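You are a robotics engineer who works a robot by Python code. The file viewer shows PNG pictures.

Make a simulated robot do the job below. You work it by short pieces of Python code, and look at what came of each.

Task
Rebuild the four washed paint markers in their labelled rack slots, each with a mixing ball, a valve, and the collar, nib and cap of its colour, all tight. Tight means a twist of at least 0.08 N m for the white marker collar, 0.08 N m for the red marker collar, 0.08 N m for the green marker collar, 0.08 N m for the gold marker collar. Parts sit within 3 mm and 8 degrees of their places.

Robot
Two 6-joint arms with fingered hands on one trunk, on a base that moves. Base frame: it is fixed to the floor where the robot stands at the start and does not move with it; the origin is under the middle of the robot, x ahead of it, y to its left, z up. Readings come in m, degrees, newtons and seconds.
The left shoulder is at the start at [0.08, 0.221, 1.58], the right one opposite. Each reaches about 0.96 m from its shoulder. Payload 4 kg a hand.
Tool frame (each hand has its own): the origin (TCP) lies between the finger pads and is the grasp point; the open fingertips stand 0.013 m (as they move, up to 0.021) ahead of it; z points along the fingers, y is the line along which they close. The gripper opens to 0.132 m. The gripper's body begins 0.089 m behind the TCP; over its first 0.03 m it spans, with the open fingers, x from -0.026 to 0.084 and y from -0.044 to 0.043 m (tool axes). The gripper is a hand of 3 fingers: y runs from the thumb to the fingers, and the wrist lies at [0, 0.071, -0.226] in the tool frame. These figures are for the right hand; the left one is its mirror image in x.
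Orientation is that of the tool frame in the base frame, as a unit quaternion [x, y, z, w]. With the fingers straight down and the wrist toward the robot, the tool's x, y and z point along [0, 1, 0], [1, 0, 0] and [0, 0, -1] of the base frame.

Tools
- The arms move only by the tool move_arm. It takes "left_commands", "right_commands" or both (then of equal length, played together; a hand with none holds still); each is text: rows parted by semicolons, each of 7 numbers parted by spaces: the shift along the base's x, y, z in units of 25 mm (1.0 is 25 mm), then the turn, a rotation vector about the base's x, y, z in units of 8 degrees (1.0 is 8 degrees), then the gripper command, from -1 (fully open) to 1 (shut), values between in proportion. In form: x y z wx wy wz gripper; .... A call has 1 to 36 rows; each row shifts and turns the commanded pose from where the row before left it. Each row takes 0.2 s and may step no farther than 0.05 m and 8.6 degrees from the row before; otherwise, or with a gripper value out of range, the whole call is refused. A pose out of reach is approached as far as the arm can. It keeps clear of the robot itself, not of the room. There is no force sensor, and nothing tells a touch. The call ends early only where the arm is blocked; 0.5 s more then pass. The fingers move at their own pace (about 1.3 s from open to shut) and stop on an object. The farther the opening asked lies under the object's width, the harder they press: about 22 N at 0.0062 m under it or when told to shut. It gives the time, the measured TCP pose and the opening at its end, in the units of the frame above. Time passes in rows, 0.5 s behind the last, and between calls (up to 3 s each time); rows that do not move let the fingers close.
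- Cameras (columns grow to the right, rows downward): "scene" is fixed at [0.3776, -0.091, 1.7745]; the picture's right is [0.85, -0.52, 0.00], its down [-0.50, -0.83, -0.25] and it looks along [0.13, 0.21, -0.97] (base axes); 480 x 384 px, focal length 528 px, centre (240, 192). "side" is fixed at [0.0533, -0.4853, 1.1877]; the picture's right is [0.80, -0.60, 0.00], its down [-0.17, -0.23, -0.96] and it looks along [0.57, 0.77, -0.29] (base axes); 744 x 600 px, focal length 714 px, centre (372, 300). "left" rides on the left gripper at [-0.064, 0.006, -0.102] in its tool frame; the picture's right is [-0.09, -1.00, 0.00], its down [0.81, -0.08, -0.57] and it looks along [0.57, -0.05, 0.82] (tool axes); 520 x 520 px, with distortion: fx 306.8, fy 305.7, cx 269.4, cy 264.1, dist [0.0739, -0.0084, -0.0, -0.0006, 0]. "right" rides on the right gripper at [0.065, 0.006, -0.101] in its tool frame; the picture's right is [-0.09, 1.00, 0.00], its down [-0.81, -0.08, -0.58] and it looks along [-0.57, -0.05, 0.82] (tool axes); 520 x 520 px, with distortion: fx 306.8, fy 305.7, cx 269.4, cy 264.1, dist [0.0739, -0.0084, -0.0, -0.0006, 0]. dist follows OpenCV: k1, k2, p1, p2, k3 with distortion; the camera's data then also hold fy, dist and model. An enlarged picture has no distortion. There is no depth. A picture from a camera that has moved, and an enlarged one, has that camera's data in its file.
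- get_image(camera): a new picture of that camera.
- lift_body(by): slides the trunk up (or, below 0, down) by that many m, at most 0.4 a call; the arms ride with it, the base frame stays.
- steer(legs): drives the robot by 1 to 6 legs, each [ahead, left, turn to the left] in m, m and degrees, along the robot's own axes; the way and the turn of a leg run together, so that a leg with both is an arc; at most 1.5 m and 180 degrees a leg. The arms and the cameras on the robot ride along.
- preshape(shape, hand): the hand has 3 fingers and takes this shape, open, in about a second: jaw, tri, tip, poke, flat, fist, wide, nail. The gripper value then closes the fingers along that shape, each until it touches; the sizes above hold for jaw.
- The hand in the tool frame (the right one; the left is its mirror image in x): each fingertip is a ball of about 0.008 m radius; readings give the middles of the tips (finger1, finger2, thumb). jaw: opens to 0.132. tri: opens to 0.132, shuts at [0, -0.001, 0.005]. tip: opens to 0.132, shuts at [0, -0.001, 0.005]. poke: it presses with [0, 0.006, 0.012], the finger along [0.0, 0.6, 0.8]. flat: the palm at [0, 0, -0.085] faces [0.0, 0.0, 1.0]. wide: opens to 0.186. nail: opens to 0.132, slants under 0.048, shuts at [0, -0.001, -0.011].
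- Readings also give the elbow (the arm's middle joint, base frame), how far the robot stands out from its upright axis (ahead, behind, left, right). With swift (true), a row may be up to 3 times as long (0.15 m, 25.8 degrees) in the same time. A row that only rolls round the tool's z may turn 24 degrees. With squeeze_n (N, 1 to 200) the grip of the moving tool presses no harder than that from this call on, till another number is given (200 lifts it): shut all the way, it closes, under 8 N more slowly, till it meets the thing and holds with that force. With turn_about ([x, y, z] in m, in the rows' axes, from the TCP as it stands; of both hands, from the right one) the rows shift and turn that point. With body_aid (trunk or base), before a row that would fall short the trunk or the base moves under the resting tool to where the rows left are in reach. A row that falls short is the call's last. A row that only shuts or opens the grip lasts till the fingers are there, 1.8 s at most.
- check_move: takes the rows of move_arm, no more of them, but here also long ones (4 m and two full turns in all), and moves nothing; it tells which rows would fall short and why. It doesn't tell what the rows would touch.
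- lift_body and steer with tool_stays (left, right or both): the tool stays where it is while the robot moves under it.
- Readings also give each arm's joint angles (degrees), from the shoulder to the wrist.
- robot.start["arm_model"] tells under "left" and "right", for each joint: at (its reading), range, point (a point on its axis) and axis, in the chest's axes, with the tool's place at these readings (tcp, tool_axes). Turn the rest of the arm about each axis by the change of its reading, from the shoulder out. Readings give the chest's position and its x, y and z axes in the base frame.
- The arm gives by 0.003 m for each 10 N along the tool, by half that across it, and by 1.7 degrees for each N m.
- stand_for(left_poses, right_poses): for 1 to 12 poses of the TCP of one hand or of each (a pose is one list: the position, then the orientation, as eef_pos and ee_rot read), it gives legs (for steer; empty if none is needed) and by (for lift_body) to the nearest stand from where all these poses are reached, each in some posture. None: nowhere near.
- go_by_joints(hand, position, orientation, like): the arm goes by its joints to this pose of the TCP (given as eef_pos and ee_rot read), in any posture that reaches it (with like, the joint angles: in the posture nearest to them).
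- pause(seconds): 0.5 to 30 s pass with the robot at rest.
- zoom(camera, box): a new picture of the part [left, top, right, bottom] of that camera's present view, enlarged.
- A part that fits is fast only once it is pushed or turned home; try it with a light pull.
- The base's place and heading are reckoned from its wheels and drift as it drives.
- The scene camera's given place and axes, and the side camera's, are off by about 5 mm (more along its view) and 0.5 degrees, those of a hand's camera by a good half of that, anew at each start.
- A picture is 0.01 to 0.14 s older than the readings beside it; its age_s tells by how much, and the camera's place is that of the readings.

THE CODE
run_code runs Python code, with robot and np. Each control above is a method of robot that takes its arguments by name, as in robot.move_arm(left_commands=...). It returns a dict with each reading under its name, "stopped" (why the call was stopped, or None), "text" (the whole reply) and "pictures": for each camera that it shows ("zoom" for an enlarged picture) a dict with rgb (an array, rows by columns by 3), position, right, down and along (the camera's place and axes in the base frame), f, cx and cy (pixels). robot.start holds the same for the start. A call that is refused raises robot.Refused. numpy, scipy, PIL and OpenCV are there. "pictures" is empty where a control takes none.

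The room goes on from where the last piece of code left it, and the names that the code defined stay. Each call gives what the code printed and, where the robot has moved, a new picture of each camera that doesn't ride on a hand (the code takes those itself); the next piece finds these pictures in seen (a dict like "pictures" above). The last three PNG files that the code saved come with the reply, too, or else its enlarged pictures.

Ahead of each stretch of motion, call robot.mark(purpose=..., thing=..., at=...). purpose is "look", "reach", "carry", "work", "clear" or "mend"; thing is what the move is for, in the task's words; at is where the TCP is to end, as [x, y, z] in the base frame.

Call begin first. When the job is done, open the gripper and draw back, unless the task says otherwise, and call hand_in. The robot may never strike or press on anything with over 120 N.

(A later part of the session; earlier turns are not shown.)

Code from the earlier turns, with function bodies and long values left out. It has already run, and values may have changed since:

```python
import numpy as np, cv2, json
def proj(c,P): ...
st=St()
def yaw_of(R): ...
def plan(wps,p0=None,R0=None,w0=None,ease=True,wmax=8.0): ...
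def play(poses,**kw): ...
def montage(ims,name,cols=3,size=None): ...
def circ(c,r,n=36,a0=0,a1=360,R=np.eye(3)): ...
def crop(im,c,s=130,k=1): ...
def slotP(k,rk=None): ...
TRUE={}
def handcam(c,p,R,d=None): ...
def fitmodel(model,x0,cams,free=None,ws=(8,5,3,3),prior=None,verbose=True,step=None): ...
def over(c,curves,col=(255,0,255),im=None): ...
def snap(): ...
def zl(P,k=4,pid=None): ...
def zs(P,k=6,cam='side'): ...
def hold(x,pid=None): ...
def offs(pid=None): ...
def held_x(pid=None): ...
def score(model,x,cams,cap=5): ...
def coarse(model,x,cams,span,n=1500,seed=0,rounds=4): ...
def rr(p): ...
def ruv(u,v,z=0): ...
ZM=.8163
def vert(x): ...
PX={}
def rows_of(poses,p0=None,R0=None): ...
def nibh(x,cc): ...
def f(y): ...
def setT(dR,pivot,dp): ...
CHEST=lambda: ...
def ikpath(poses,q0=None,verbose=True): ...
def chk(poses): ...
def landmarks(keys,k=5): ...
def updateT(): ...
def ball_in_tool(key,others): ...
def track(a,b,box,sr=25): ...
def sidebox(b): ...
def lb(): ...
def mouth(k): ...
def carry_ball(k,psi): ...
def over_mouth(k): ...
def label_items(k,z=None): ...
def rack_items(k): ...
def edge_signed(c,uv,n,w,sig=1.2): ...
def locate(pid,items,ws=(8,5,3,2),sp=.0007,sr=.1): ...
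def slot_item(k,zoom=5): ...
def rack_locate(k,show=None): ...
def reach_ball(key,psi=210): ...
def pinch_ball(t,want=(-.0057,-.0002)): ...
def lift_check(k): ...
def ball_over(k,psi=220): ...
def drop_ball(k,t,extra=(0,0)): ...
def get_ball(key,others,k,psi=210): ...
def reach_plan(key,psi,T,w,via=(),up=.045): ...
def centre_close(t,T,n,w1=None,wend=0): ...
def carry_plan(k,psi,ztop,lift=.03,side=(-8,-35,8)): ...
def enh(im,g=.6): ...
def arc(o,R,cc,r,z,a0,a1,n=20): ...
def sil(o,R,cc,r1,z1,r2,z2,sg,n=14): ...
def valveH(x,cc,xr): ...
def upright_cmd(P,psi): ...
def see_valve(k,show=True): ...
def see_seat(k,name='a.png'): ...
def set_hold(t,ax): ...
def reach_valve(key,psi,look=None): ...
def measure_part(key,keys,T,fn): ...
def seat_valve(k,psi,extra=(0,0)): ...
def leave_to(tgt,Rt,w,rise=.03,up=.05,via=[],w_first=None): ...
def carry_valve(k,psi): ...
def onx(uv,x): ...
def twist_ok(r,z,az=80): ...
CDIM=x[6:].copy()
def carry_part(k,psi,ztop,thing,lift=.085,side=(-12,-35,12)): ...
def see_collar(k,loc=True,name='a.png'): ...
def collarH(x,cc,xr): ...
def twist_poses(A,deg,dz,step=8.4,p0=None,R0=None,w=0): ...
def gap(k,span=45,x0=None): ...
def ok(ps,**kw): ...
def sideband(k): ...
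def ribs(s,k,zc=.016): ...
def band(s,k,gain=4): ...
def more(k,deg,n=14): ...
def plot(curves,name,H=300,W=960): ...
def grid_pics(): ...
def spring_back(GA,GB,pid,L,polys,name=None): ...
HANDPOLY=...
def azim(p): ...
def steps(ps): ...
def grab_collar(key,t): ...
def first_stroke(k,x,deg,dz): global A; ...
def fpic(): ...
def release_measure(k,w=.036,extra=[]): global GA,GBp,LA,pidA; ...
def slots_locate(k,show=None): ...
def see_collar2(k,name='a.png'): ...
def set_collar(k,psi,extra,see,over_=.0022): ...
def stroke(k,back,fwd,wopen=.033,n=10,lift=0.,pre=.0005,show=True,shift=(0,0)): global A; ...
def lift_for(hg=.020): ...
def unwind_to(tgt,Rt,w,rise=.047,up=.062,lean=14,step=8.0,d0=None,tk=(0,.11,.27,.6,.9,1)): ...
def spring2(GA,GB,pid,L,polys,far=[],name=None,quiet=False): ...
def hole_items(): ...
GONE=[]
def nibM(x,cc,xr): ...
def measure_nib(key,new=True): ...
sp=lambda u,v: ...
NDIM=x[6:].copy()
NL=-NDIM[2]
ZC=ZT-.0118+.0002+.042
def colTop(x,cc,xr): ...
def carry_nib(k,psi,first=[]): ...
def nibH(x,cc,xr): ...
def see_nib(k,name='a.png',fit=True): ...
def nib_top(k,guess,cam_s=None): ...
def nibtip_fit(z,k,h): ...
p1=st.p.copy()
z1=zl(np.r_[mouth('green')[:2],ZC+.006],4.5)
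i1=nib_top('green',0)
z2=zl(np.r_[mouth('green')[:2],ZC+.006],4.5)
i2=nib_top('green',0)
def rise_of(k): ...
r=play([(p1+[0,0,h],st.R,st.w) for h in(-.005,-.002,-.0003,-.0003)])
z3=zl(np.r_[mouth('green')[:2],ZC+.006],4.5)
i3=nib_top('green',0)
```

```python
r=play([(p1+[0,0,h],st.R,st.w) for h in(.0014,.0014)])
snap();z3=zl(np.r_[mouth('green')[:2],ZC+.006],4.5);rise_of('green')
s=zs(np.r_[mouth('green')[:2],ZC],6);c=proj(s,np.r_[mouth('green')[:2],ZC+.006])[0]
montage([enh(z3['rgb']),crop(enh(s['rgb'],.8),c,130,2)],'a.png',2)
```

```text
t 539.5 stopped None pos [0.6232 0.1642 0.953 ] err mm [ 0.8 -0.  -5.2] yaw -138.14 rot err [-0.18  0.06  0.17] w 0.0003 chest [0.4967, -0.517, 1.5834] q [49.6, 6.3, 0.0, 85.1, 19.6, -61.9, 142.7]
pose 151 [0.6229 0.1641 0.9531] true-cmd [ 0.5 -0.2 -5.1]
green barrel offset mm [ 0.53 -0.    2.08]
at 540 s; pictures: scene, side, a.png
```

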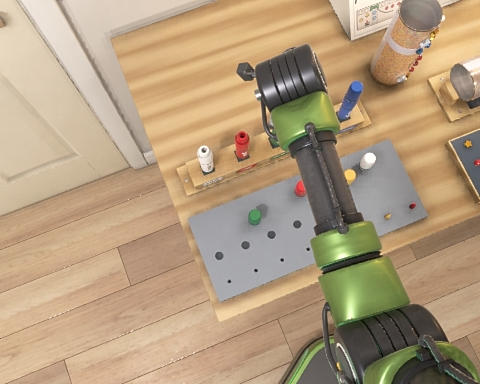

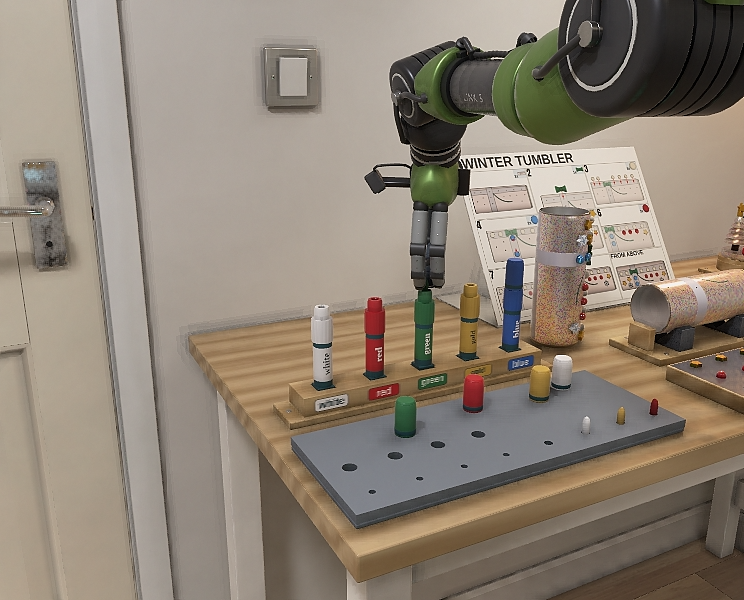

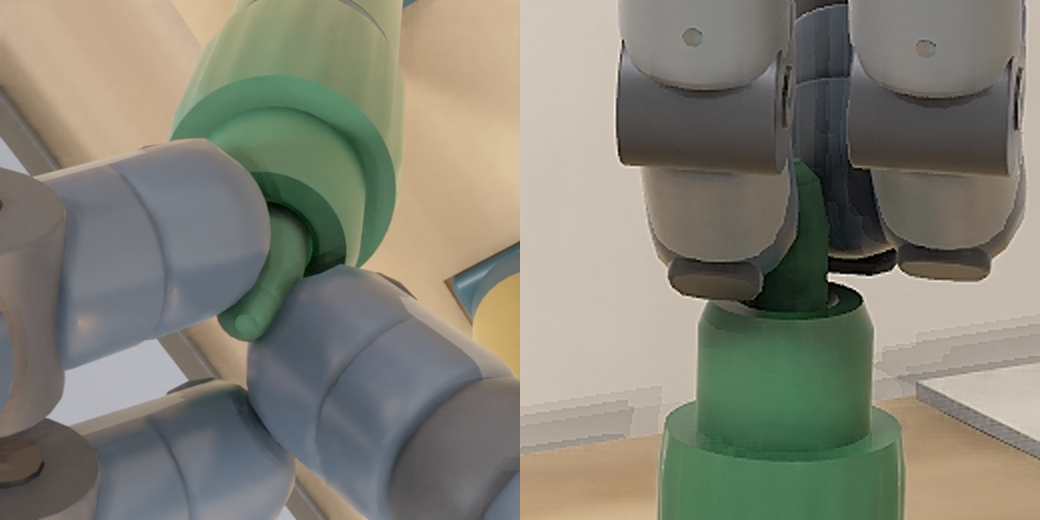

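```python
robot.mark(purpose='clear',thing='green nib',at=rr(p1+[0,0,-.0012]))
r=play([(p1+[0,0,-.0012],st.R,st.w),(p1+[0,0,-.0012],st.R,.016)])
snap();z3=zl(np.r_[mouth('green')[:2],ZC+.006],4.5);rise_of('green')
montage([enh(z3['rgb']),nib_top('green',0)],'a.png',2)
```

```text
t 540.8 stopped None pos [0.6246 0.1651 0.9507] err mm [ 2.2  0.9 -4.9] yaw -138.14 rot err [-0.18  0.06  0.17] w 0.0149 chest [0.4968, -0.5169, 1.5834] q [49.6, 6.4, 0.0, 84.6, 19.6, -61.5, 142.6]
pose 152 [0.624  0.165  0.9507] true-cmd [ 1.6  0.8 -4.9]
green barrel offset mm [ 0.13  0.42 -0.2 ]
at 541 s; pictures: scene, side, a.png
```

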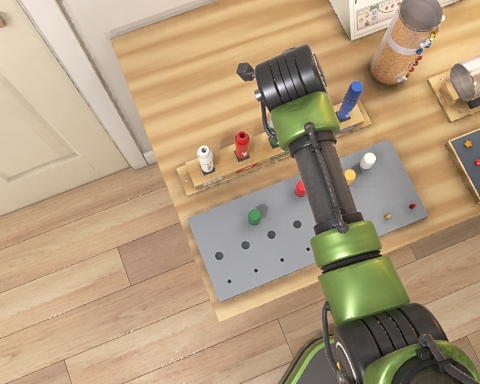

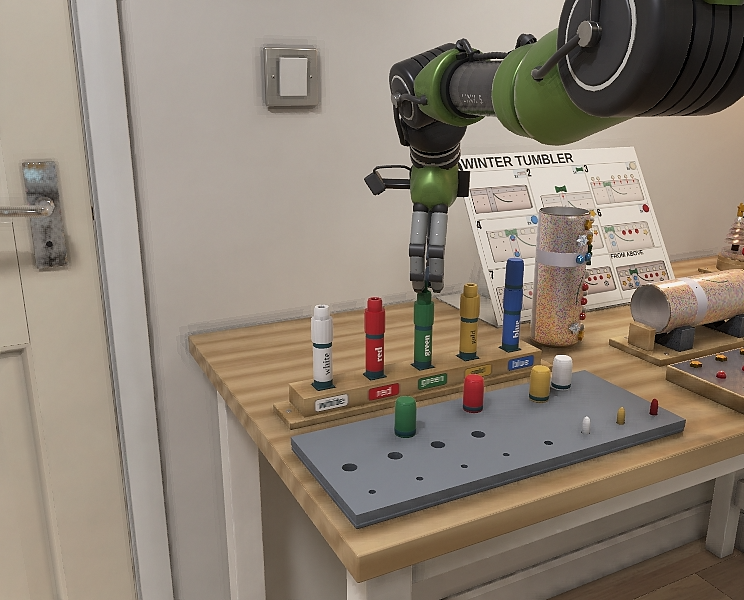

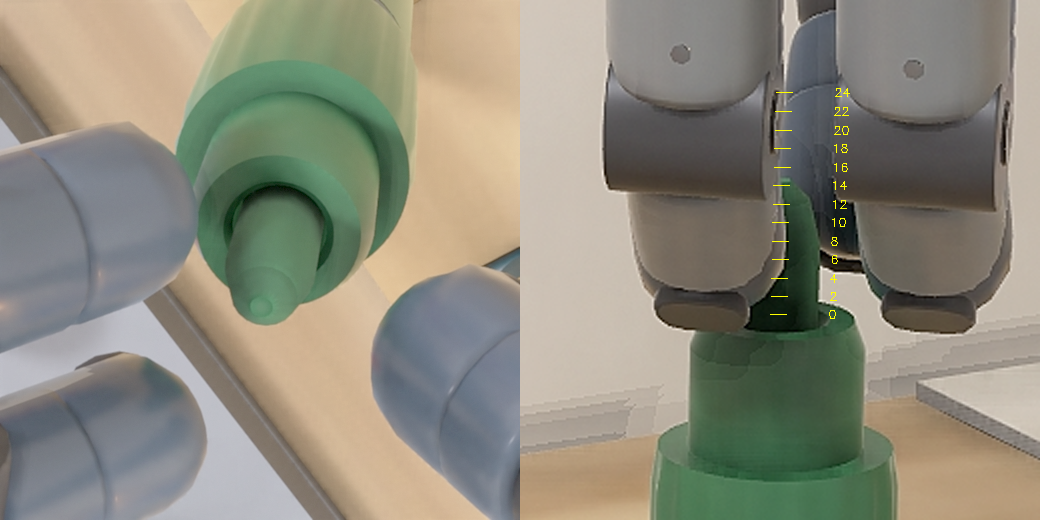

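```python
NT=np.array([-.0055,.001,-.001]);NAX=np.array([-.015,.085,-1.])
def reach_nib(key,psi,thing,rise=.026):
    set_hold(NT,NAX);tgt,Rt=upright_cmd(PX[key][:3],psi);ps=leave_to(tgt,Rt,.016,rise=rise,up=.045)
    if not ok(ps): return
    robot.mark(purpose='reach',thing=thing,at=rr(tgt));return play(ps)
def hole_items():
    it=[];c=handcam(st.L,*TRUE[st.pid]);M=np.zeros((520,520),np.uint8)
    for P in HANDPOLY: cv2.fillPoly(M,[np.array(P,np.int32)],255)
    for k,x in PX.items():
        if k[0] in 'vb' or k in GONE:
            o=np.r_[x[:2],ZM];rad={'v':.0078,'b':.0036,'n':.0047}[k[0]]
            if (o-c['position'])@c['along']<.02: continue
            u,v=proj(c,o)[0]
            if 20<u<500 and 14<v<500 and not M[int(v),int(u)]: it.append((zl(o,6),[circ(o,rad,40,0,351,np.eye(3))],o,1))
    return it
def nibM(x,cc,xr):
    o,R=vert(x)
    return [sil(o,R,cc,.0042,-.008,.0042,-.017,1),sil(o,R,cc,.0042,-.008,.0042,-.017,-1),arc(o,R,cc,.003,-.0023,-70,70,14),arc(o,R,cc,.003,-.0023,140,220,10),arc(o,R,cc,.0047,-.0194,-60,60,14)]
st.off=np.array([.0002,-.001,-.0047])
r=reach_nib('nwhite',205,'white nib')
if r: t=measure_nib('nwhite')
```

```text
t 543.6 stopped None pos [ 0.6676 -0.0578  0.8345] err mm [-0.3 -0.4 -4.8] yaw -154.83 rot err [-0.12  0.11  0.47] w 0.0158 chest [0.4956, -0.517, 1.5833] q [27.5, -15.6, 0.0, 86.6, 22.1, -40.7, 139.8]
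pose 153 [ 0.6669 -0.0572  0.8345] true-cmd [-1.   0.1 -4.7]
locate 153 [ 0.53 -1.03 -0.95] [-0.01 -0.02  0.  ] med 0.31 inl 0.89 n 103 true-cmd [-0.44 -0.91 -5.68] [-0.13  0.22  0.48]
nwhite in tool mm [-5.17  0.53 -2.  ] want [-5.5  1.  -1. ] tips [[-0.0124, 0.0164, 0.0059], [0.0126, 0.0163, 0.0048], [0.0003, -0.0168, 0.0041]]
at 544 s; pictures: scene, side, a.png
```

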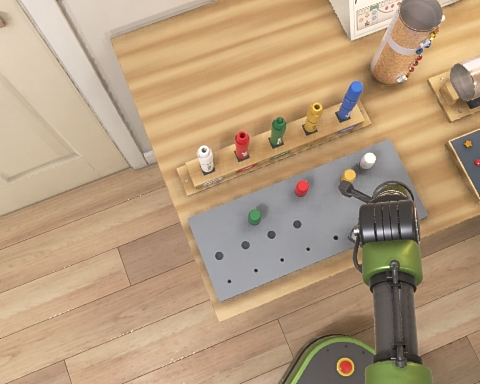

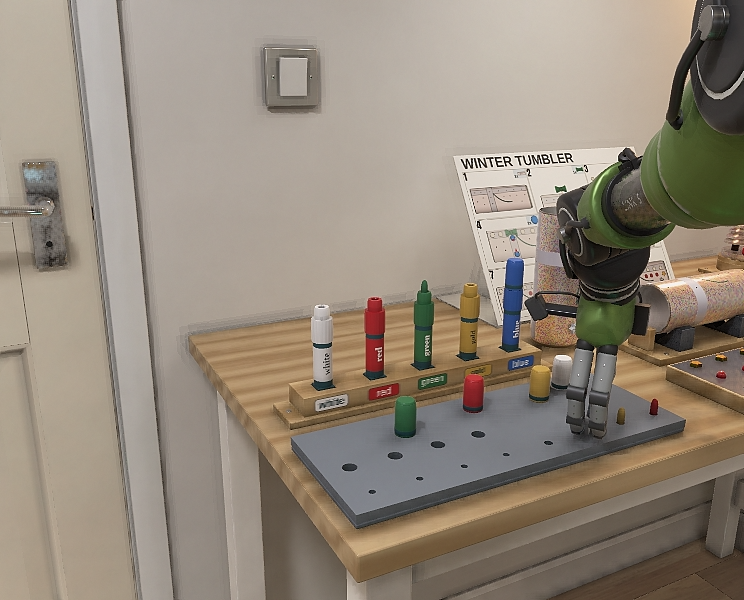

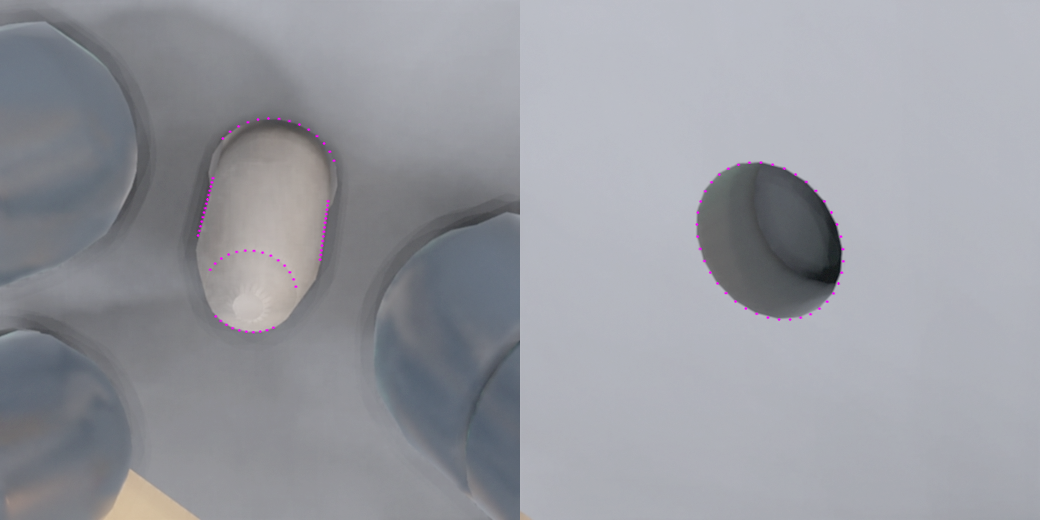

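```python
def pinch_lift(key,k,t):
    r=centre_close(t,NT,5,w1=.012,wend=.0005);p0=st.p.copy()
    set_hold([-.0045,.0016,-.001],[-.012,.088,-1]);robot.mark(purpose='carry',thing=k+' nib',at=rr(mouth(k)+[0,0,.065]))
    r=play([(p0+[0,0,h],st.R,st.w) for h in(.003,.009,.017,.028,.04)]);print(r['left_fingertips']);snap();GONE.append(key)
    locate(st.pid,hole_items(),ws=(12,8,5,3,2))
    x=held_x();x[5]=0;x=np.r_[x,NDIM];z=zl(x[:3]+[0,0,-.012],6);s=zs(x[:3]+[0,0,-.016],6);c=proj(s,x[:3]+[0,0,-.016])[0]
    M=lambda x,cc,xr:nibH(x,cc,np.r_[0,0,1.])
    x=coarse(M,x,[z,s],[.0015,.0015,.0015,3,3],n=600)
    x=fitmodel(M,x,[z,s],free=[0,1,2,3,4],ws=(8,5,3,2),prior=[.002,.002,.002,6,6]+[1]*6);hold(x);print(np.round(st.ht*1e3,2),np.round(st.hR[:,2],3))
    montage([over(z,M(x,z,x),im=enh(z['rgb'])),crop(over(s,M(x,s,x),im=enh(s['rgb'],.8)),c,130,2)],'a.png',2)
pinch_lift('nwhite','white',t)
```

```text
shift [ 0.65 -0.08  0.95]
t 545.2 stopped None pos [ 0.6688 -0.0593  0.834 ] err mm [ 0.3 -1.8 -6.2] yaw -154.83 rot err [-0.12  0.11  0.47] w 0.0 chest [0.4956, -0.517, 1.5833] q [27.4, -15.7, 0.0, 86.9, 22.0, -40.8, 140.0]
[[-0.0116, 0.0091, 0.0065], [0.0117, 0.0053, 0.0038], [-0.0004, -0.0077, 0.0034]]
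t 547.5 stopped None pos [ 0.6688 -0.0571  0.876 ] err mm [ 0.3  0.4 -4.2] yaw -154.83 rot err [-0.12  0.11  0.47] w 0.0 chest [0.4956, -0.5171, 1.5832] q [27.7, -17.9, 0.0, 95.8, 19.7, -47.2, 143.1]
[[-0.0119, 0.0094, 0.0046], [0.0117, 0.0053, 0.0038], [0.0003, -0.0073, 0.0045]]
pose 154 [ 0.6674 -0.0569  0.8758] true-cmd [-1.1  0.5 -4.3]
locate 154 [ 0.18 -0.6  -1.39] [-0.03 -0.08 -0.02] med 0.57 inl 0.69 n 80 true-cmd [-0.94 -0.1  -5.73] [-0.18  0.15  0.45]
    left n 58 / 72 med 0.30 inl 0.72
    side n 36 / 36 med 0.26 inl 0.92
[-6.19  2.28 -1.61] [-0.06   0.101 -0.993]
at 547 s; pictures: scene, side, a.png
```

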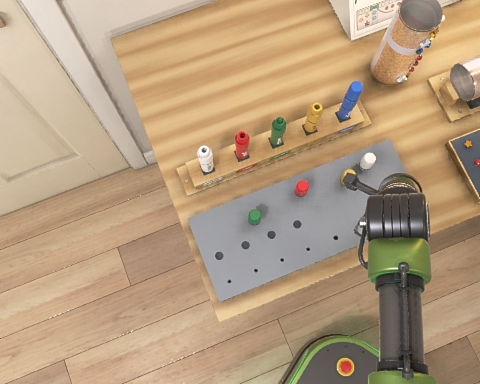

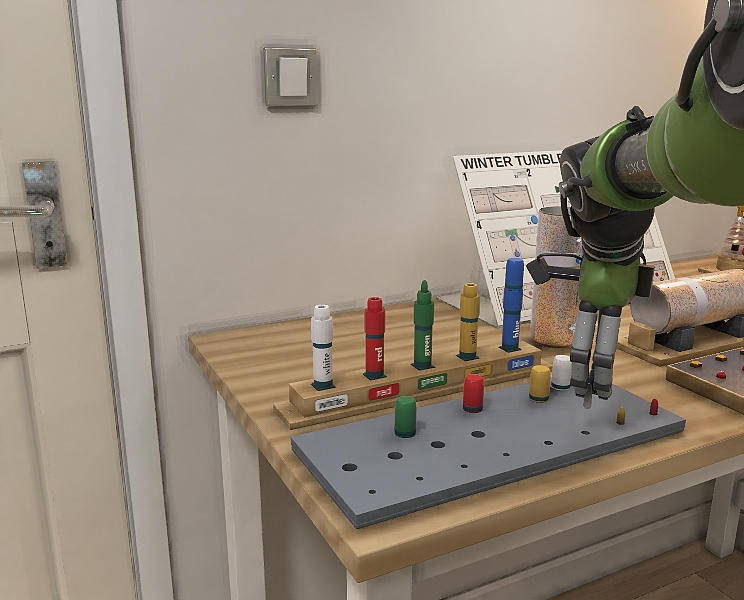

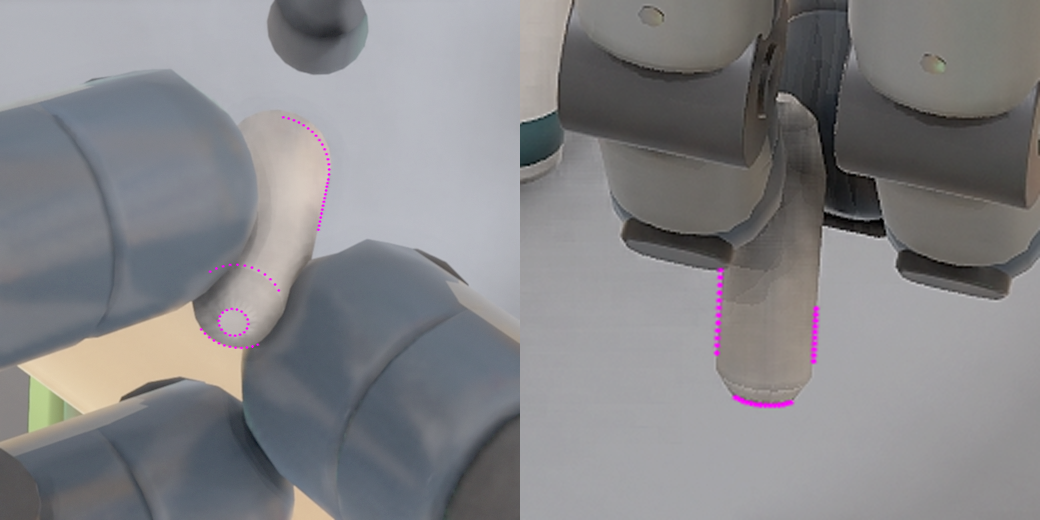

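```python
def carry_nib(k,psi,first=[],h=.0045):
    tgt,Rt=upright_cmd(np.r_[mouth(k)[:2],ZC+h+NL],psi)
    ps=plan(first+[dict(p=tgt+ruv(0,-38,12),R=Rt,v=.04,r=.025),dict(p=tgt+[0,0,.006],v=.02,r=.005),dict(p=tgt,v=.008)]);ps+=[ps[-1]]
    if not ok(ps): return
    robot.mark(purpose='carry',thing=k+' nib',at=rr(tgt));r=play(ps);print(r['left_fingertips']);return r
NDIM[1]=-.0273
st.off=np.array([0,-.0008,-.005])
r=carry_nib('white',226,[dict(p=st.p+[-.012,.012,.04],v=.022,r=.025)])
if r: x,tip,C=see_nib('white')
```

```text
t 551.3 stopped None pos [0.4849 0.1866 0.9672] err mm [-0.4 -1.7 -4.1] yaw -134.18 rot err [-0.25 -0.03  0.13] w 0.0 chest [0.4949, -0.5156, 1.583] q [66.9, 6.0, 0.0, 87.7, 23.5, -67.9, 129.3]
[[-0.0119, 0.0094, 0.0046], [0.0117, 0.0053, 0.0038], [-0.0005, -0.0084, 0.0037]]
pose 155 [0.4849 0.1866 0.9671] true-cmd [-0.4 -1.7 -4.2]
locate 155 [ 0.45  0.02 -0.05] [ 0.   -0.02  0.  ] med 0.13 inl 0.94 n 68 true-cmd [ 0.02 -1.69 -4.28] [-0.29 -0.01  0.2 ]
    left n 61 / 72 med 0.42 inl 0.67
    side n 36 / 36 med 0.27 inl 0.92
    left n 72 / 80 med 0.45 inl 0.79
    side n 50 / 88 med 0.84 inl 0.48
nib [0.4807 0.1889 0.9674 2.5449 4.4882] collar-nominal [0.64 0.08 0.  ] foot-hole mm [-1.74 -0.05  3.49] ht [-4.95  1.57  0.11] [ 0.027  0.078 -0.997]
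at 551 s; pictures: scene, side, a.png
```

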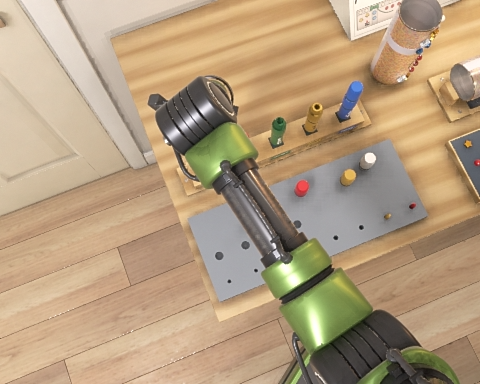

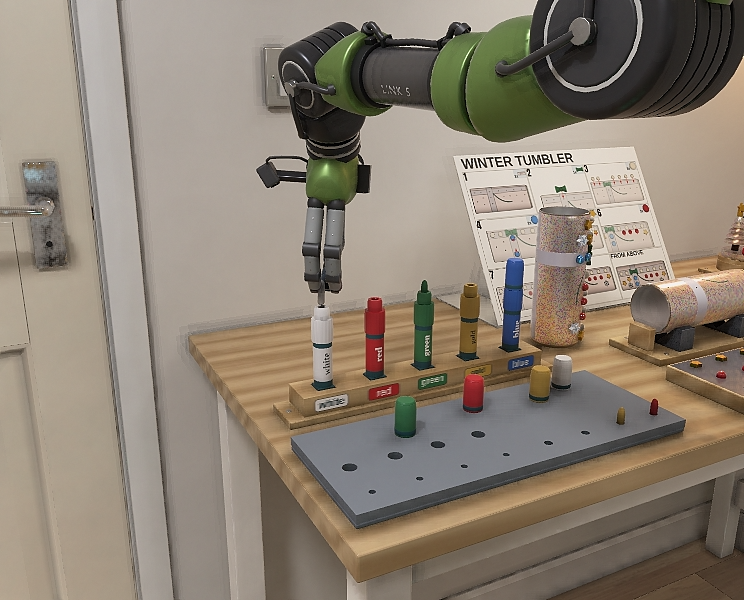

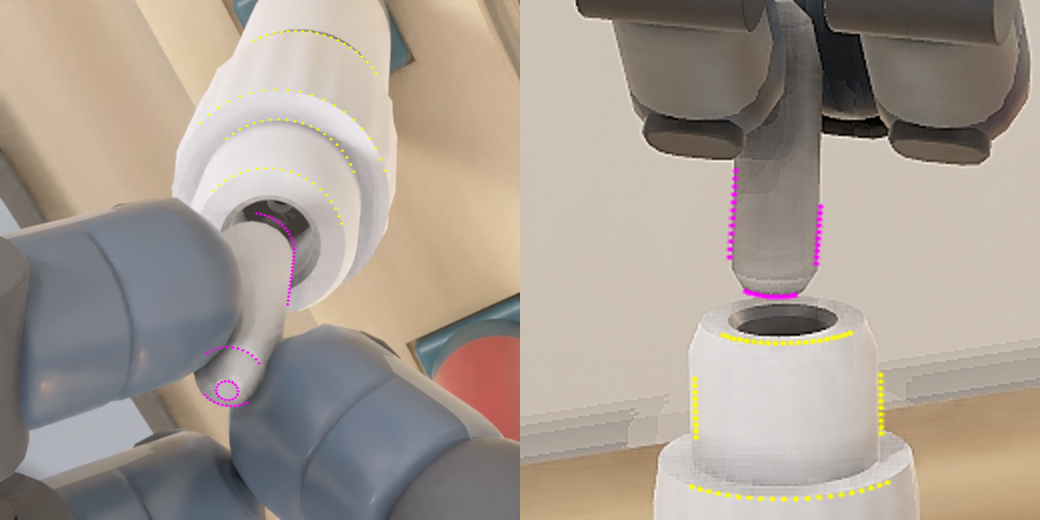

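```python
def colTop(x,cc,xr):
    o=x[:3];R=np.eye(3);rt,rh,ru,zs1,rs,rl,rb,zb=CDIM
    if cc['name']=='left': return [arc(o,R,cc,rt,0,-60,60),arc(o,R,cc,rh,0,-70,30),arc(o,R,cc,ru,zs1,-55,55),arc(o,R,cc,rs,zs1,-60,60),arc(o,R,cc,rb,zb,-40,40)]
    return [arc(o,R,cc,rt,0,-50,50),arc(o,R,cc,rh,0,-85,85),arc(o,R,cc,rs,zs1,-50,50),sil(o,R,cc,.00905,-.006,.00905,-.012,1,10),sil(o,R,cc,.00905,-.006,.00905,-.012,-1,10),sil(o,R,cc,rl,-.022,rl,-.038,1),sil(o,R,cc,rl,-.022,rl,-.038,-1)]
def see_nib(k,name='a.png',new=True,x0=None):
    if new: snap();rack_locate(k)
    x=held_x();x[5]=0;x=np.r_[x,NDIM] if x0 is None else x0;m=np.r_[mouth(k)[:2],ZC];z=zl(m+[0,0,.006],4.5);s=zs(m,6)
    x=coarse(nibH,x,[z,s],[.001,.001,.001,3,3],n=1200,rounds=5)
    x=fitmodel(nibH,x,[z,s],free=[0,1,2,3,4],ws=(4,3,2),prior=[.002,.002,.001,4,4]+[1]*6);hold(x)
    C=coarse(colTop,m,[z,s],[.001,.001,0],n=200);C=fitmodel(colTop,C,[z,s],free=[0,1],ws=(3,2),prior=[.001,.001,.0005])
    o,R=vert(x);tip=o+R@[0,0,-NL];print('nib',np.round(x[:5],4),'collar-nominal',np.round((C-m)*1e3,2),'foot-hole mm',np.round((tip-C)*1e3,2),'ht',np.round(st.ht*1e3,2),np.round(st.hR[:,2],3))
    c=proj(s,m+[0,0,.006])[0]
    montage([over(z,colTop(C,z,C),(0,160,0),over(z,nibH(x,z,x),im=enh(z['rgb'],.9))),crop(over(s,colTop(C,s,C),(0,160,0),over(s,nibH(x,s,x),im=enh(s['rgb'],.9))),c,130,2)],name,2)
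    return x,tip,C
x0=x.copy();x0[3:5]=[1,2.5]
x,tip,C=see_nib('white',new=False,x0=x0)
```

```text
left n 60 / 72 med 0.54 inl 0.65
    side n 32 / 36 med 0.37 inl 0.78
    left n 81 / 100 med 0.58 inl 0.64
    side n 74 / 108 med 0.92 inl 0.43
nib [0.4809 0.1887 0.9667 3.1398 5.0832] collar-nominal [0.58 0.1  0.  ] foot-hole mm [-1.74 -0.05  2.85] ht [-4.54  1.53  0.77] [ 0.041  0.078 -0.996]
at 551 s; pictures: a.png
```

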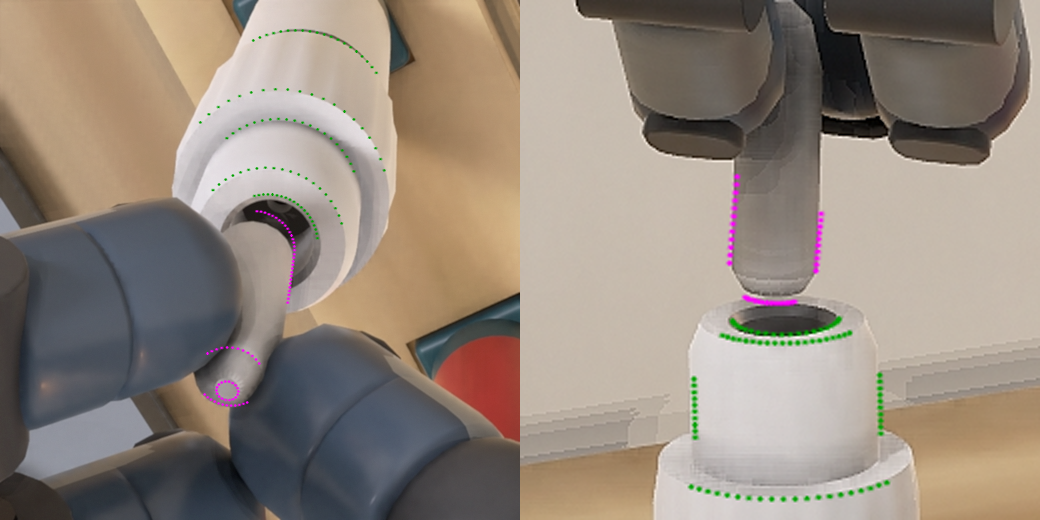

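```python
def register(k,z,s,m):
    """shift the side picture's camera so that the collar lies where the hand camera sees it"""
    C=coarse(colTop,m,[z],[.0015,.0015,0],n=300);C=fitmodel(colTop,C,[z],free=[0,1],ws=(4,3,2),prior=[.002,.002,1],verbose=False)
    e=np.array(s['right']);e[2]=0;e/=np.linalg.norm(e)
    M=lambda y,cc,yr:colTop(C+e*y[0]+[0,0,y[1]],cc,None)
    y=coarse(M,np.zeros(2),[s],[.0015,.0008],n=300);y=fitmodel(M,y,[s],ws=(4,3,2),verbose=False)
    print('collar-nominal',np.round((C-m)*1e3,2),'side shift',np.round(y*1e3,2))
    return C,dict(s,position=s['position']-e*y[0]-[0,0,y[1]])
def see_nib(k,name='a.png',new=True,x0=None):
    if new: snap();rack_locate(k)
    x=held_x();x[5]=0;x=np.r_[x,NDIM] if x0 is None else x0;m=np.r_[mouth(k)[:2],ZC];z=zl(m+[0,0,.006],4.5);s=zs(m,6)
    C,s=register(k,z,s,m)
    x=coarse(nibH,x,[z,s],[.001,.001,.0007,3,3],n=1200,rounds=5)
    x=fitmodel(nibH,x,[z,s],free=[0,1,2,3,4],ws=(4,3,2),prior=[.002,.002,.001,4,4]+[1]*6);hold(x)
    o,R=vert(x);tip=o+R@[0,0,-NL];print('nib',np.round(x[:5],4),'foot-hole mm',np.round((tip-C)*1e3,2),'ht',np.round(st.ht*1e3,2),np.round(st.hR[:,2],3))
    c=proj(s,m+[0,0,.006])[0]
    montage([over(z,colTop(C,z,C),(0,160,0),over(z,nibH(x,z,x),im=enh(z['rgb'],.9))),crop(over(s,colTop(C,s,C),(0,160,0),over(s,nibH(x,s,x),im=enh(s['rgb'],.9))),c,130,2)],name,2)
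    return x,tip,C
x0=x.copy();x0[2:5]=[.968,1,2.5]
x,tip,C=see_nib('white',new=False,x0=x0)
```

```text
collar-nominal [0.86 0.07 0.  ] side shift [-0.73  0.14]
    left n 65 / 72 med 0.26 inl 0.83
    side n 36 / 36 med 0.23 inl 1.00
nib [0.4806 0.189  0.9673 1.1706 2.8755] foot-hole mm [-1.26 -0.74  3.39] ht [-5.04  1.64  0.15] [-0.01   0.081 -0.997]
at 551 s; pictures: a.png
```

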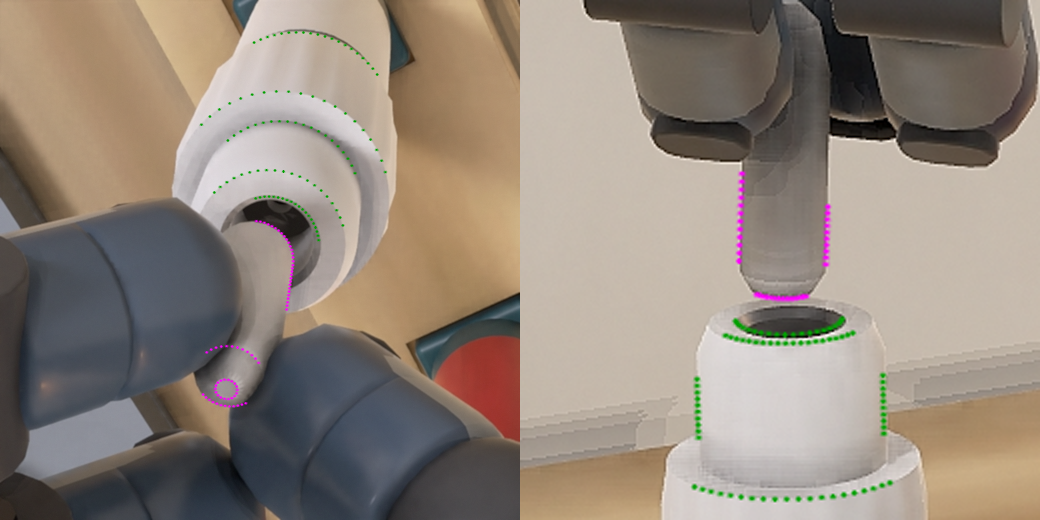

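```python
def enter_nib(k,psi,tip,C,depth=.004):
    offs();h0=tip[2]-C[2];p1,R1=upright_cmd(C+[0,0,h0+NL],psi);print('shift',np.round((p1-st.p)*1e3,2))
    robot.mark(purpose='work',thing=k+' nib',at=rr(p1-[0,0,h0+.015]))
    r=play([(p1-[0,0,h],R1,st.w) for h in(h0*.25,h0*.55,h0+.0005,h0+depth*.6,h0+depth,h0+depth)])
    return see_nib(k)
x,tip,C=enter_nib('white',226,tip,C)
```

```text
shift [-0.21  1.36  0.33]
t 552.6 stopped None pos [0.4844 0.1892 0.9608] err mm [-0.7 -0.4 -3.5] yaw -133.66 rot err [-0.18  0.09  0.53] w 0.0 chest [0.4949, -0.5153, 1.583] q [68.4, 7.1, 0.0, 85.0, 26.7, -67.9, 128.3]
pose 156 [0.4838 0.1889 0.9606] true-cmd [-1.3 -0.8 -3.7]
locate 156 [ 0.84 -0.06  0.06] [-0.   -0.04  0.  ] med 0.14 inl 0.97 n 62 true-cmd [-0.47 -0.81 -3.59] [-0.22  0.1   0.5 ]
collar-nominal [0.72 0.13 0.  ] side shift [-0.67  0.13]
    left n 50 / 56 med 0.26 inl 0.78
    side n 22 / 22 med 0.31 inl 1.00
nib [ 0.4799  0.191   0.9603 -0.6679 -0.6089] foot-hole mm [ 0.03  0.31 -3.7 ] ht [-4.88  1.66  0.55] [-0.028  0.08  -0.996]
at 553 s; pictures: scene, side, a.png
```

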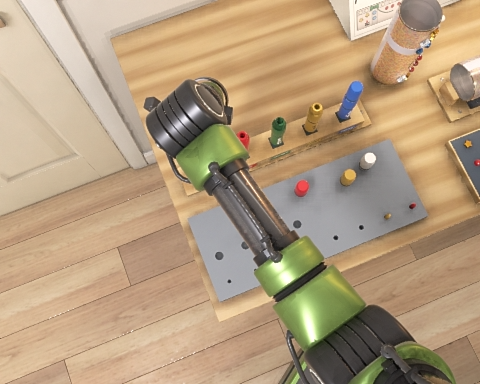

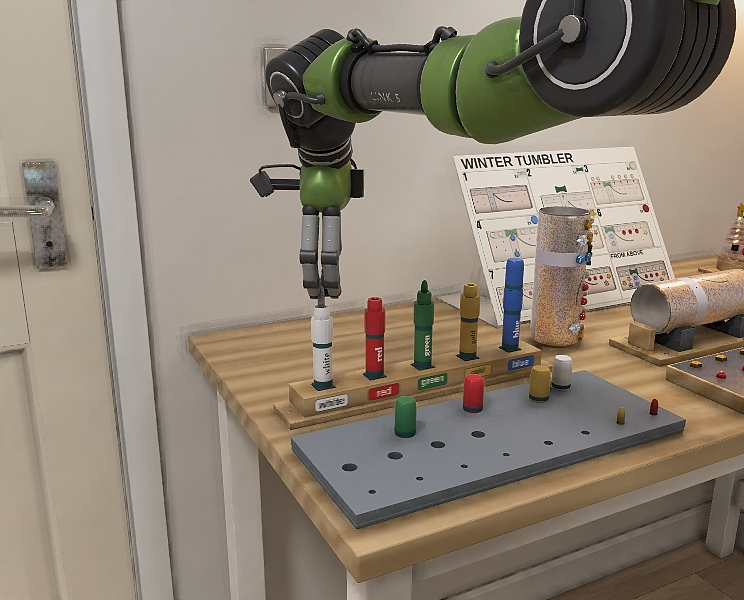

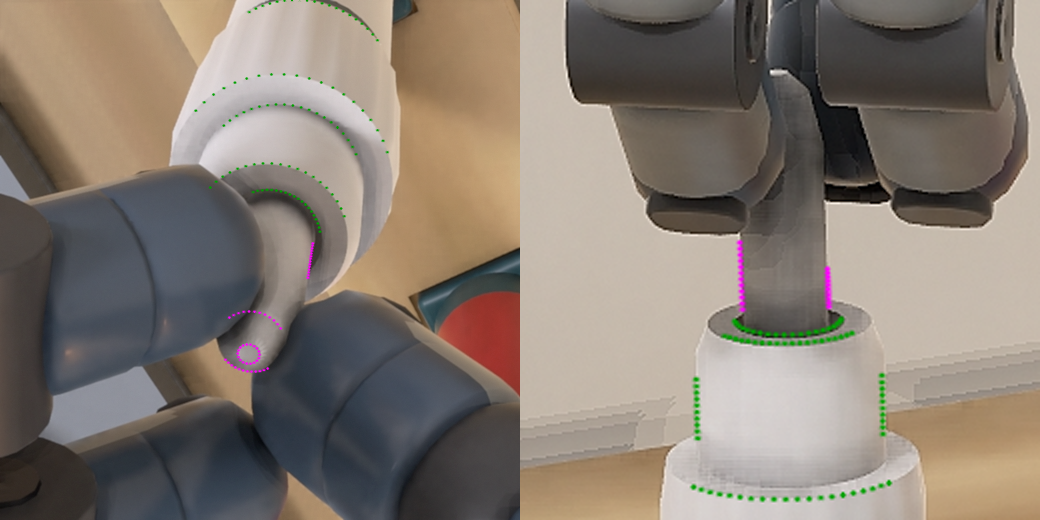

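```python
def press_nib(k,tip,C,over_=.0052,pull=.0015):
    global PH
    D=.0149+(tip[2]-C[2]);PH=st.p-[0,0,D]
    r=play([(PH+[0,0,h],st.R,st.w) for h in(D*.72,D*.36,.0005,-.002,-.004,-over_,-over_)],squeeze_n=8);print(r['left_fingertips'])
    i1=nib_top(k,0)
    r=play([(PH+[0,0,h],st.R,st.w) for h in(-.002,pull*.5,pull,pull)]);d=rise_of(k)
    s=zs(np.r_[mouth(k)[:2],ZC],6);c=proj(s,np.r_[mouth(k)[:2],ZC+.006])[0]
    montage([i1,crop(enh(s['rgb'],.8),c,130,2)],'a.png',2);return d
d=press_nib('white',tip,C)
```

```text
t 554.1 stopped None pos [0.485  0.1892 0.9486] err mm [-0.1 -0.4  0.7] yaw -133.66 rot err [0.23 0.18 0.51] w 0.0 chest [0.4957, -0.5178, 1.5835] q [68.2, 7.5, 0.0, 82.5, 26.9, -65.6, 127.3]
[[-0.0119, 0.0094, 0.0046], [0.0122, 0.003, 0.0032], [-0.0002, -0.0071, 0.003]]
t 555.2 stopped None pos [0.4854 0.1895 0.9499] err mm [ 0.3 -0.1 -4.7] yaw -133.77 rot err [-0.28  0.13  0.42] w 0.0 chest [0.4972, -0.5158, 1.5843] q [68.2, 7.4, 0.0, 83.1, 26.9, -66.4, 127.7]
white barrel offset mm [-0.37 -0.88  1.06]
at 556 s; pictures: scene, side, a.png
```

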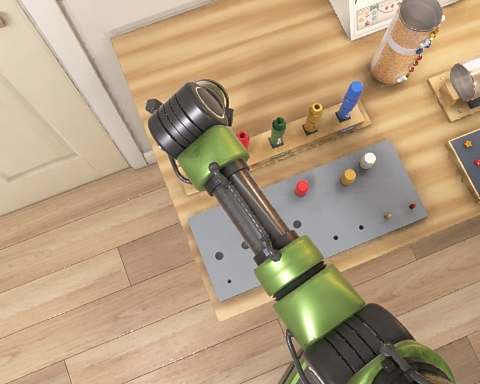

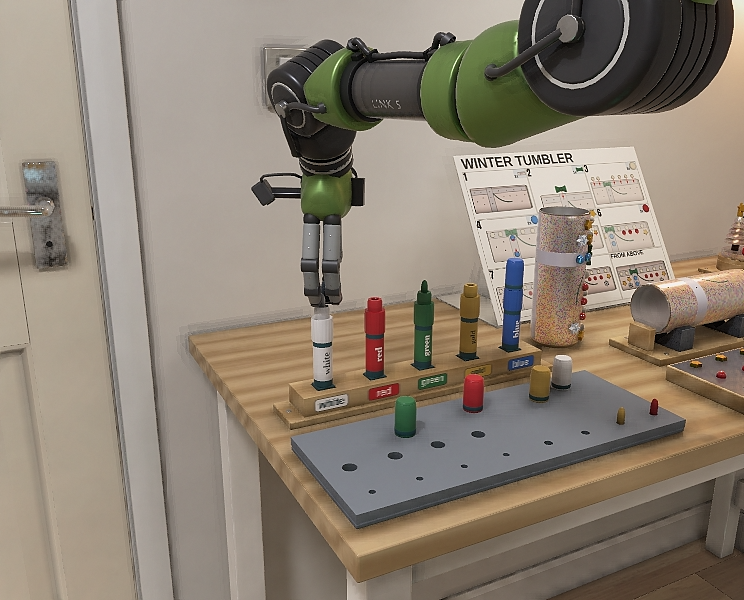

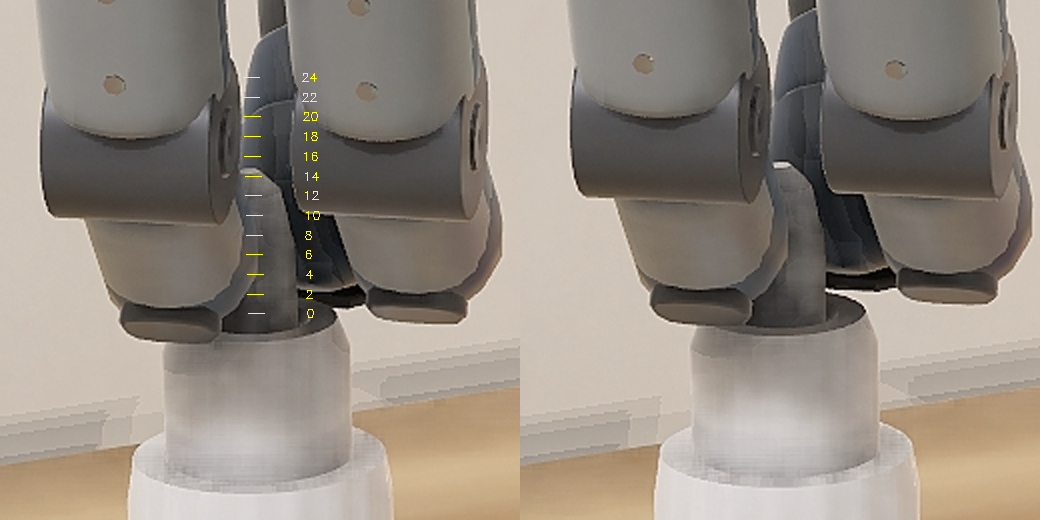

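```python
def release_nib(k):
    p=PH+[0,0,.0003];robot.mark(purpose='clear',thing=k+' nib',at=rr(p))
    r=play([(p,st.R,st.w),(p,st.R,.016)]);snap();z3=zl(np.r_[mouth(k)[:2],ZC+.006],4.5);rise_of(k)
    montage([enh(z3['rgb']),nib_top(k,0)],'b.png',2)
release_nib('white')
st.off=np.array([0,-.001,-.0052]);NT=np.array([-.0055,.001,-.0012])
set_hold(NT,NAX);tgt,Rt=upright_cmd(PX['ngold'][:3],198);ps=leave_to(tgt,Rt,.016,rise=.028,up=.045)
for p,R,w in ps: print(np.round(p+st.off,3),round(yaw_of(R)),'red',round(np.linalg.norm(p[:2]-slotP('red')[:2]),3),'green',round(np.linalg.norm(p[:2]-slotP('green')[:2]),3))
```

```text
t 556.9 stopped None pos [0.4855 0.1887 0.9486] err mm [ 0.4 -0.9 -4.8] yaw -133.77 rot err [-0.18  0.09  0.42] w 0.0162 chest [0.4972, -0.516, 1.5843] q [68.3, 7.3, 0.0, 83.0, 27.0, -66.2, 127.5]
pose 157 [0.4845 0.1891 0.949 ] true-cmd [-0.6 -0.6 -4.3]
white barrel offset mm [-0.12 -0.68  0.32]
[0.485 0.189 0.956] -134 red 0.064 green 0.134
[0.486 0.188 0.969] -134 red 0.063 green 0.133
[0.501 0.171 0.976] -134 red 0.048 green 0.117
[0.524 0.147 0.971] -136 red 0.04 green 0.096
[0.549 0.119 0.959] -139 red 0.059 green 0.083
[0.574 0.091 0.947] -143 red 0.09 green 0.086
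[0.599 0.063 0.935] -146 red 0.125 green 0.104
[0.625 0.036 0.923] -149 red 0.161 green 0.13
[0.65  0.008 0.911] -153 red 0.198 green 0.161
[ 0.675 -0.02   0.9  ] -156 red 0.235 green 0.195
[ 0.701 -0.047  0.887] -160 red 0.272 green 0.229
[ 0.716 -0.064  0.867] -162 red 0.294 green 0.25
[ 0.719 -0.067  0.848] -162 red 0.298 green 0.254
[ 0.719 -0.067  0.838] -162 red 0.298 green 0.254
[ 0.719 -0.067  0.834] -162 red 0.298 green 0.254
[ 0.719 -0.067  0.834] -162 red 0.298 green 0.254
at 557 s; pictures: scene, side, b.png
```

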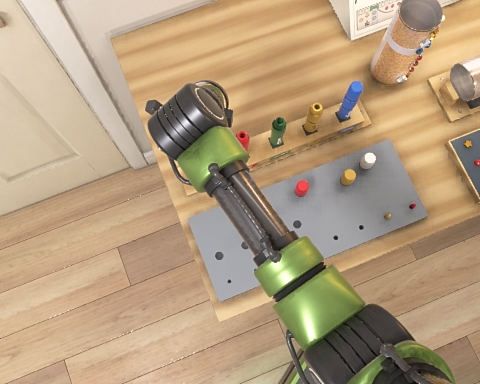

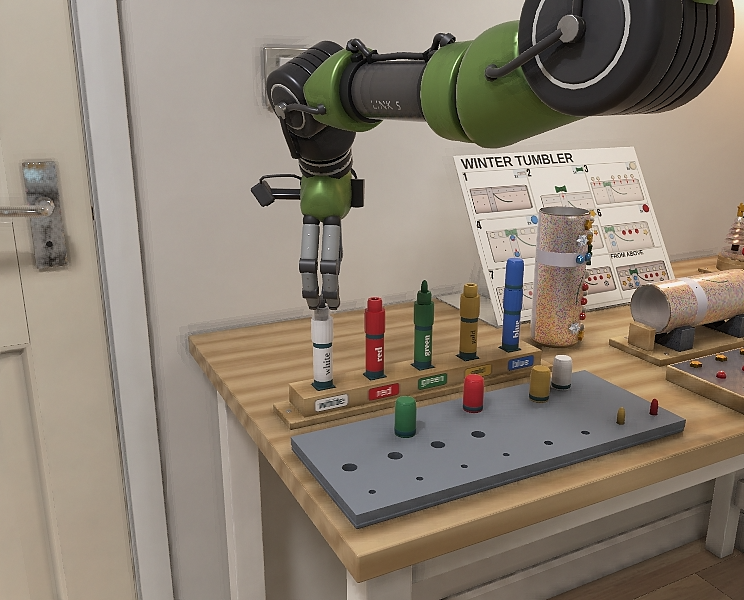

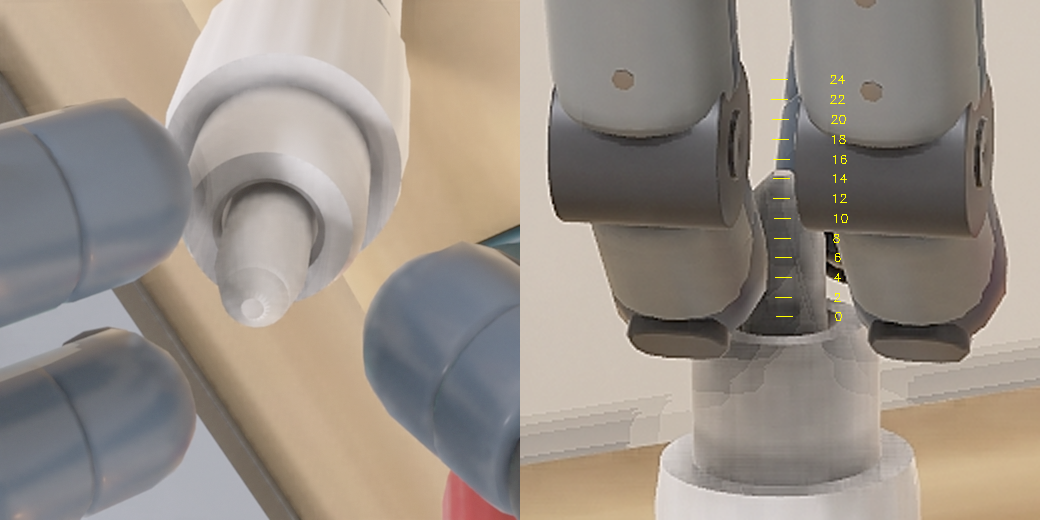

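```python
r=reach_nib('ngold',198,'gold nib',rise=.028)
if r: t=measure_nib('ngold')
```

```text
t 560.9 stopped None pos [ 0.7181 -0.0656  0.8354] err mm [-0.7  0.7 -4.1] yaw -161.77 rot err [-0.29 -0.    0.43] w 0.0162 chest [0.4967, -0.5166, 1.5821] q [19.5, -11.4, 0.0, 83.3, 21.3, -41.0, 141.5]
pose 158 [ 0.718  -0.0659  0.8348] true-cmd [-0.8  0.4 -4.6]
locate 158 [-0.   -0.07 -0.17] [0.   0.01 0.03] med 0.24 inl 0.98 n 106 true-cmd [-0.82  0.31 -4.78] [-0.24  0.05  0.45]
ngold in tool mm [-4.    0.57 -0.83] want [-5.5  1.  -1.2] tips [[-0.0118, 0.0163, 0.0058], [0.012, 0.0159, 0.0047], [-0.0001, -0.0167, 0.0039]]
at 561 s; pictures: scene, side, a.png
```

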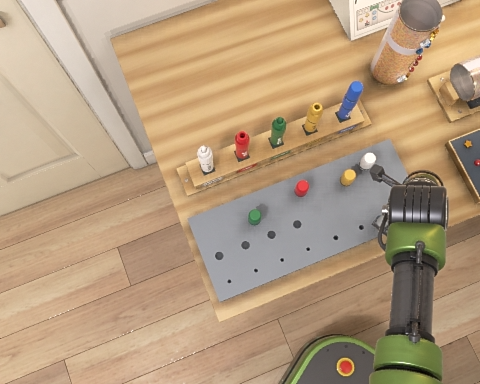

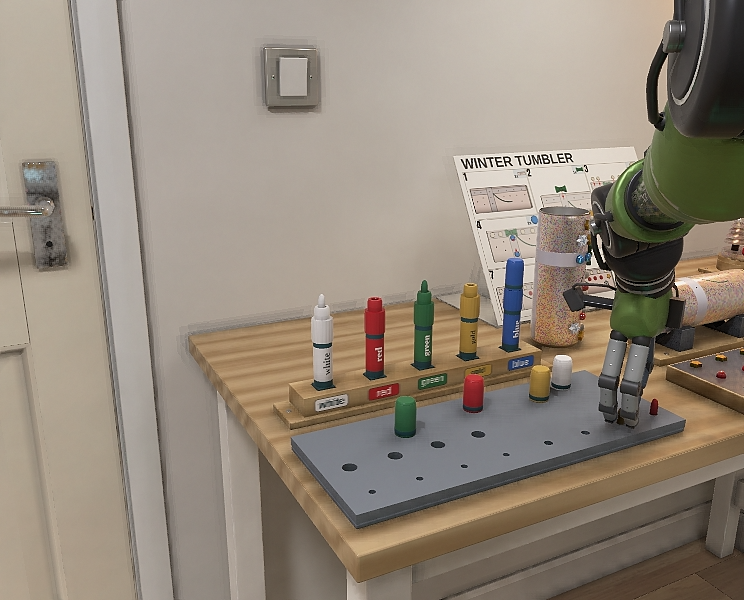

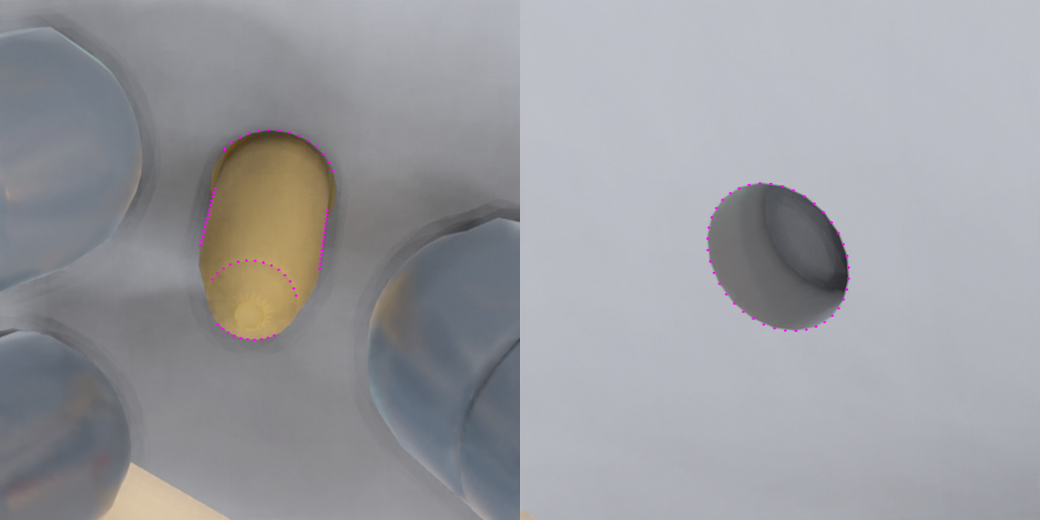

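```python
def take_nib(key,k,t,psi):
    r=centre_close(t,NT,5,w1=.012,wend=.0005);GONE.append(key)
    set_hold([-.0049,.0016,-.0005],[-.018,.084,-1]);st.off=np.array([-.0002,-.0008,-.0045])
    return carry_nib(k,psi,[dict(p=st.p+[0,0,.016],v=.007),dict(p=st.p+[0,.004,.08],v=.022,r=.035)])
r=take_nib('ngold','gold',t,218)
if r: x,tip,C=see_nib('gold')
```

```text
shift [ 0.84 -1.3  -0.43]
t 562.6 stopped None pos [ 0.7197 -0.0669  0.8357] err mm [ 0.   0.7 -3.4] yaw -161.77 rot err [-0.29 -0.    0.43] w 0.0 chest [0.4966, -0.5166, 1.5822] q [19.3, -11.4, 0.0, 83.3, 21.1, -40.9, 141.8]
[[-0.0124, 0.0092, 0.0056], [0.0109, 0.0041, 0.0038], [0.0006, -0.0079, 0.0043]]
t 565.9 stopped None pos [0.6909 0.1534 0.9669] err mm [ 0.1 -0.  -5.4] yaw -141.94 rot err [-0.55  0.06  0.27] w 0.0 chest [0.4974, -0.5159, 1.5832] q [40.9, 8.4, 0.0, 84.8, 16.7, -61.9, 148.5]
[[-0.0118, 0.0077, 0.0063], [0.0109, 0.0041, 0.0038], [0.0006, -0.0079, 0.0043]]
pose 159 [0.6906 0.1534 0.9677] true-cmd [-0.1  0.1 -4.6]
locate 159 [ 0.6  -0.7  -0.22] [-0.03 -0.02  0.02] med 0.20 inl 0.99 n 101 true-cmd [ 0.46 -0.62 -4.79] [-0.55  0.1   0.29]
collar-nominal [ 0.41 -0.01  0.  ] side shift [-0.39  0.26]
    left n 66 / 72 med 0.27 inl 0.86
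    side n 36 / 36 med 0.24 inl 1.00
nib [ 0.6868  0.1561  0.9682  0.2664 -3.9161] foot-hole mm [2.09 0.83 4.29] ht [-5.4   1.43 -0.52] [-0.054  0.144 -0.988]
at 566 s; pictures: scene, side, a.png
```

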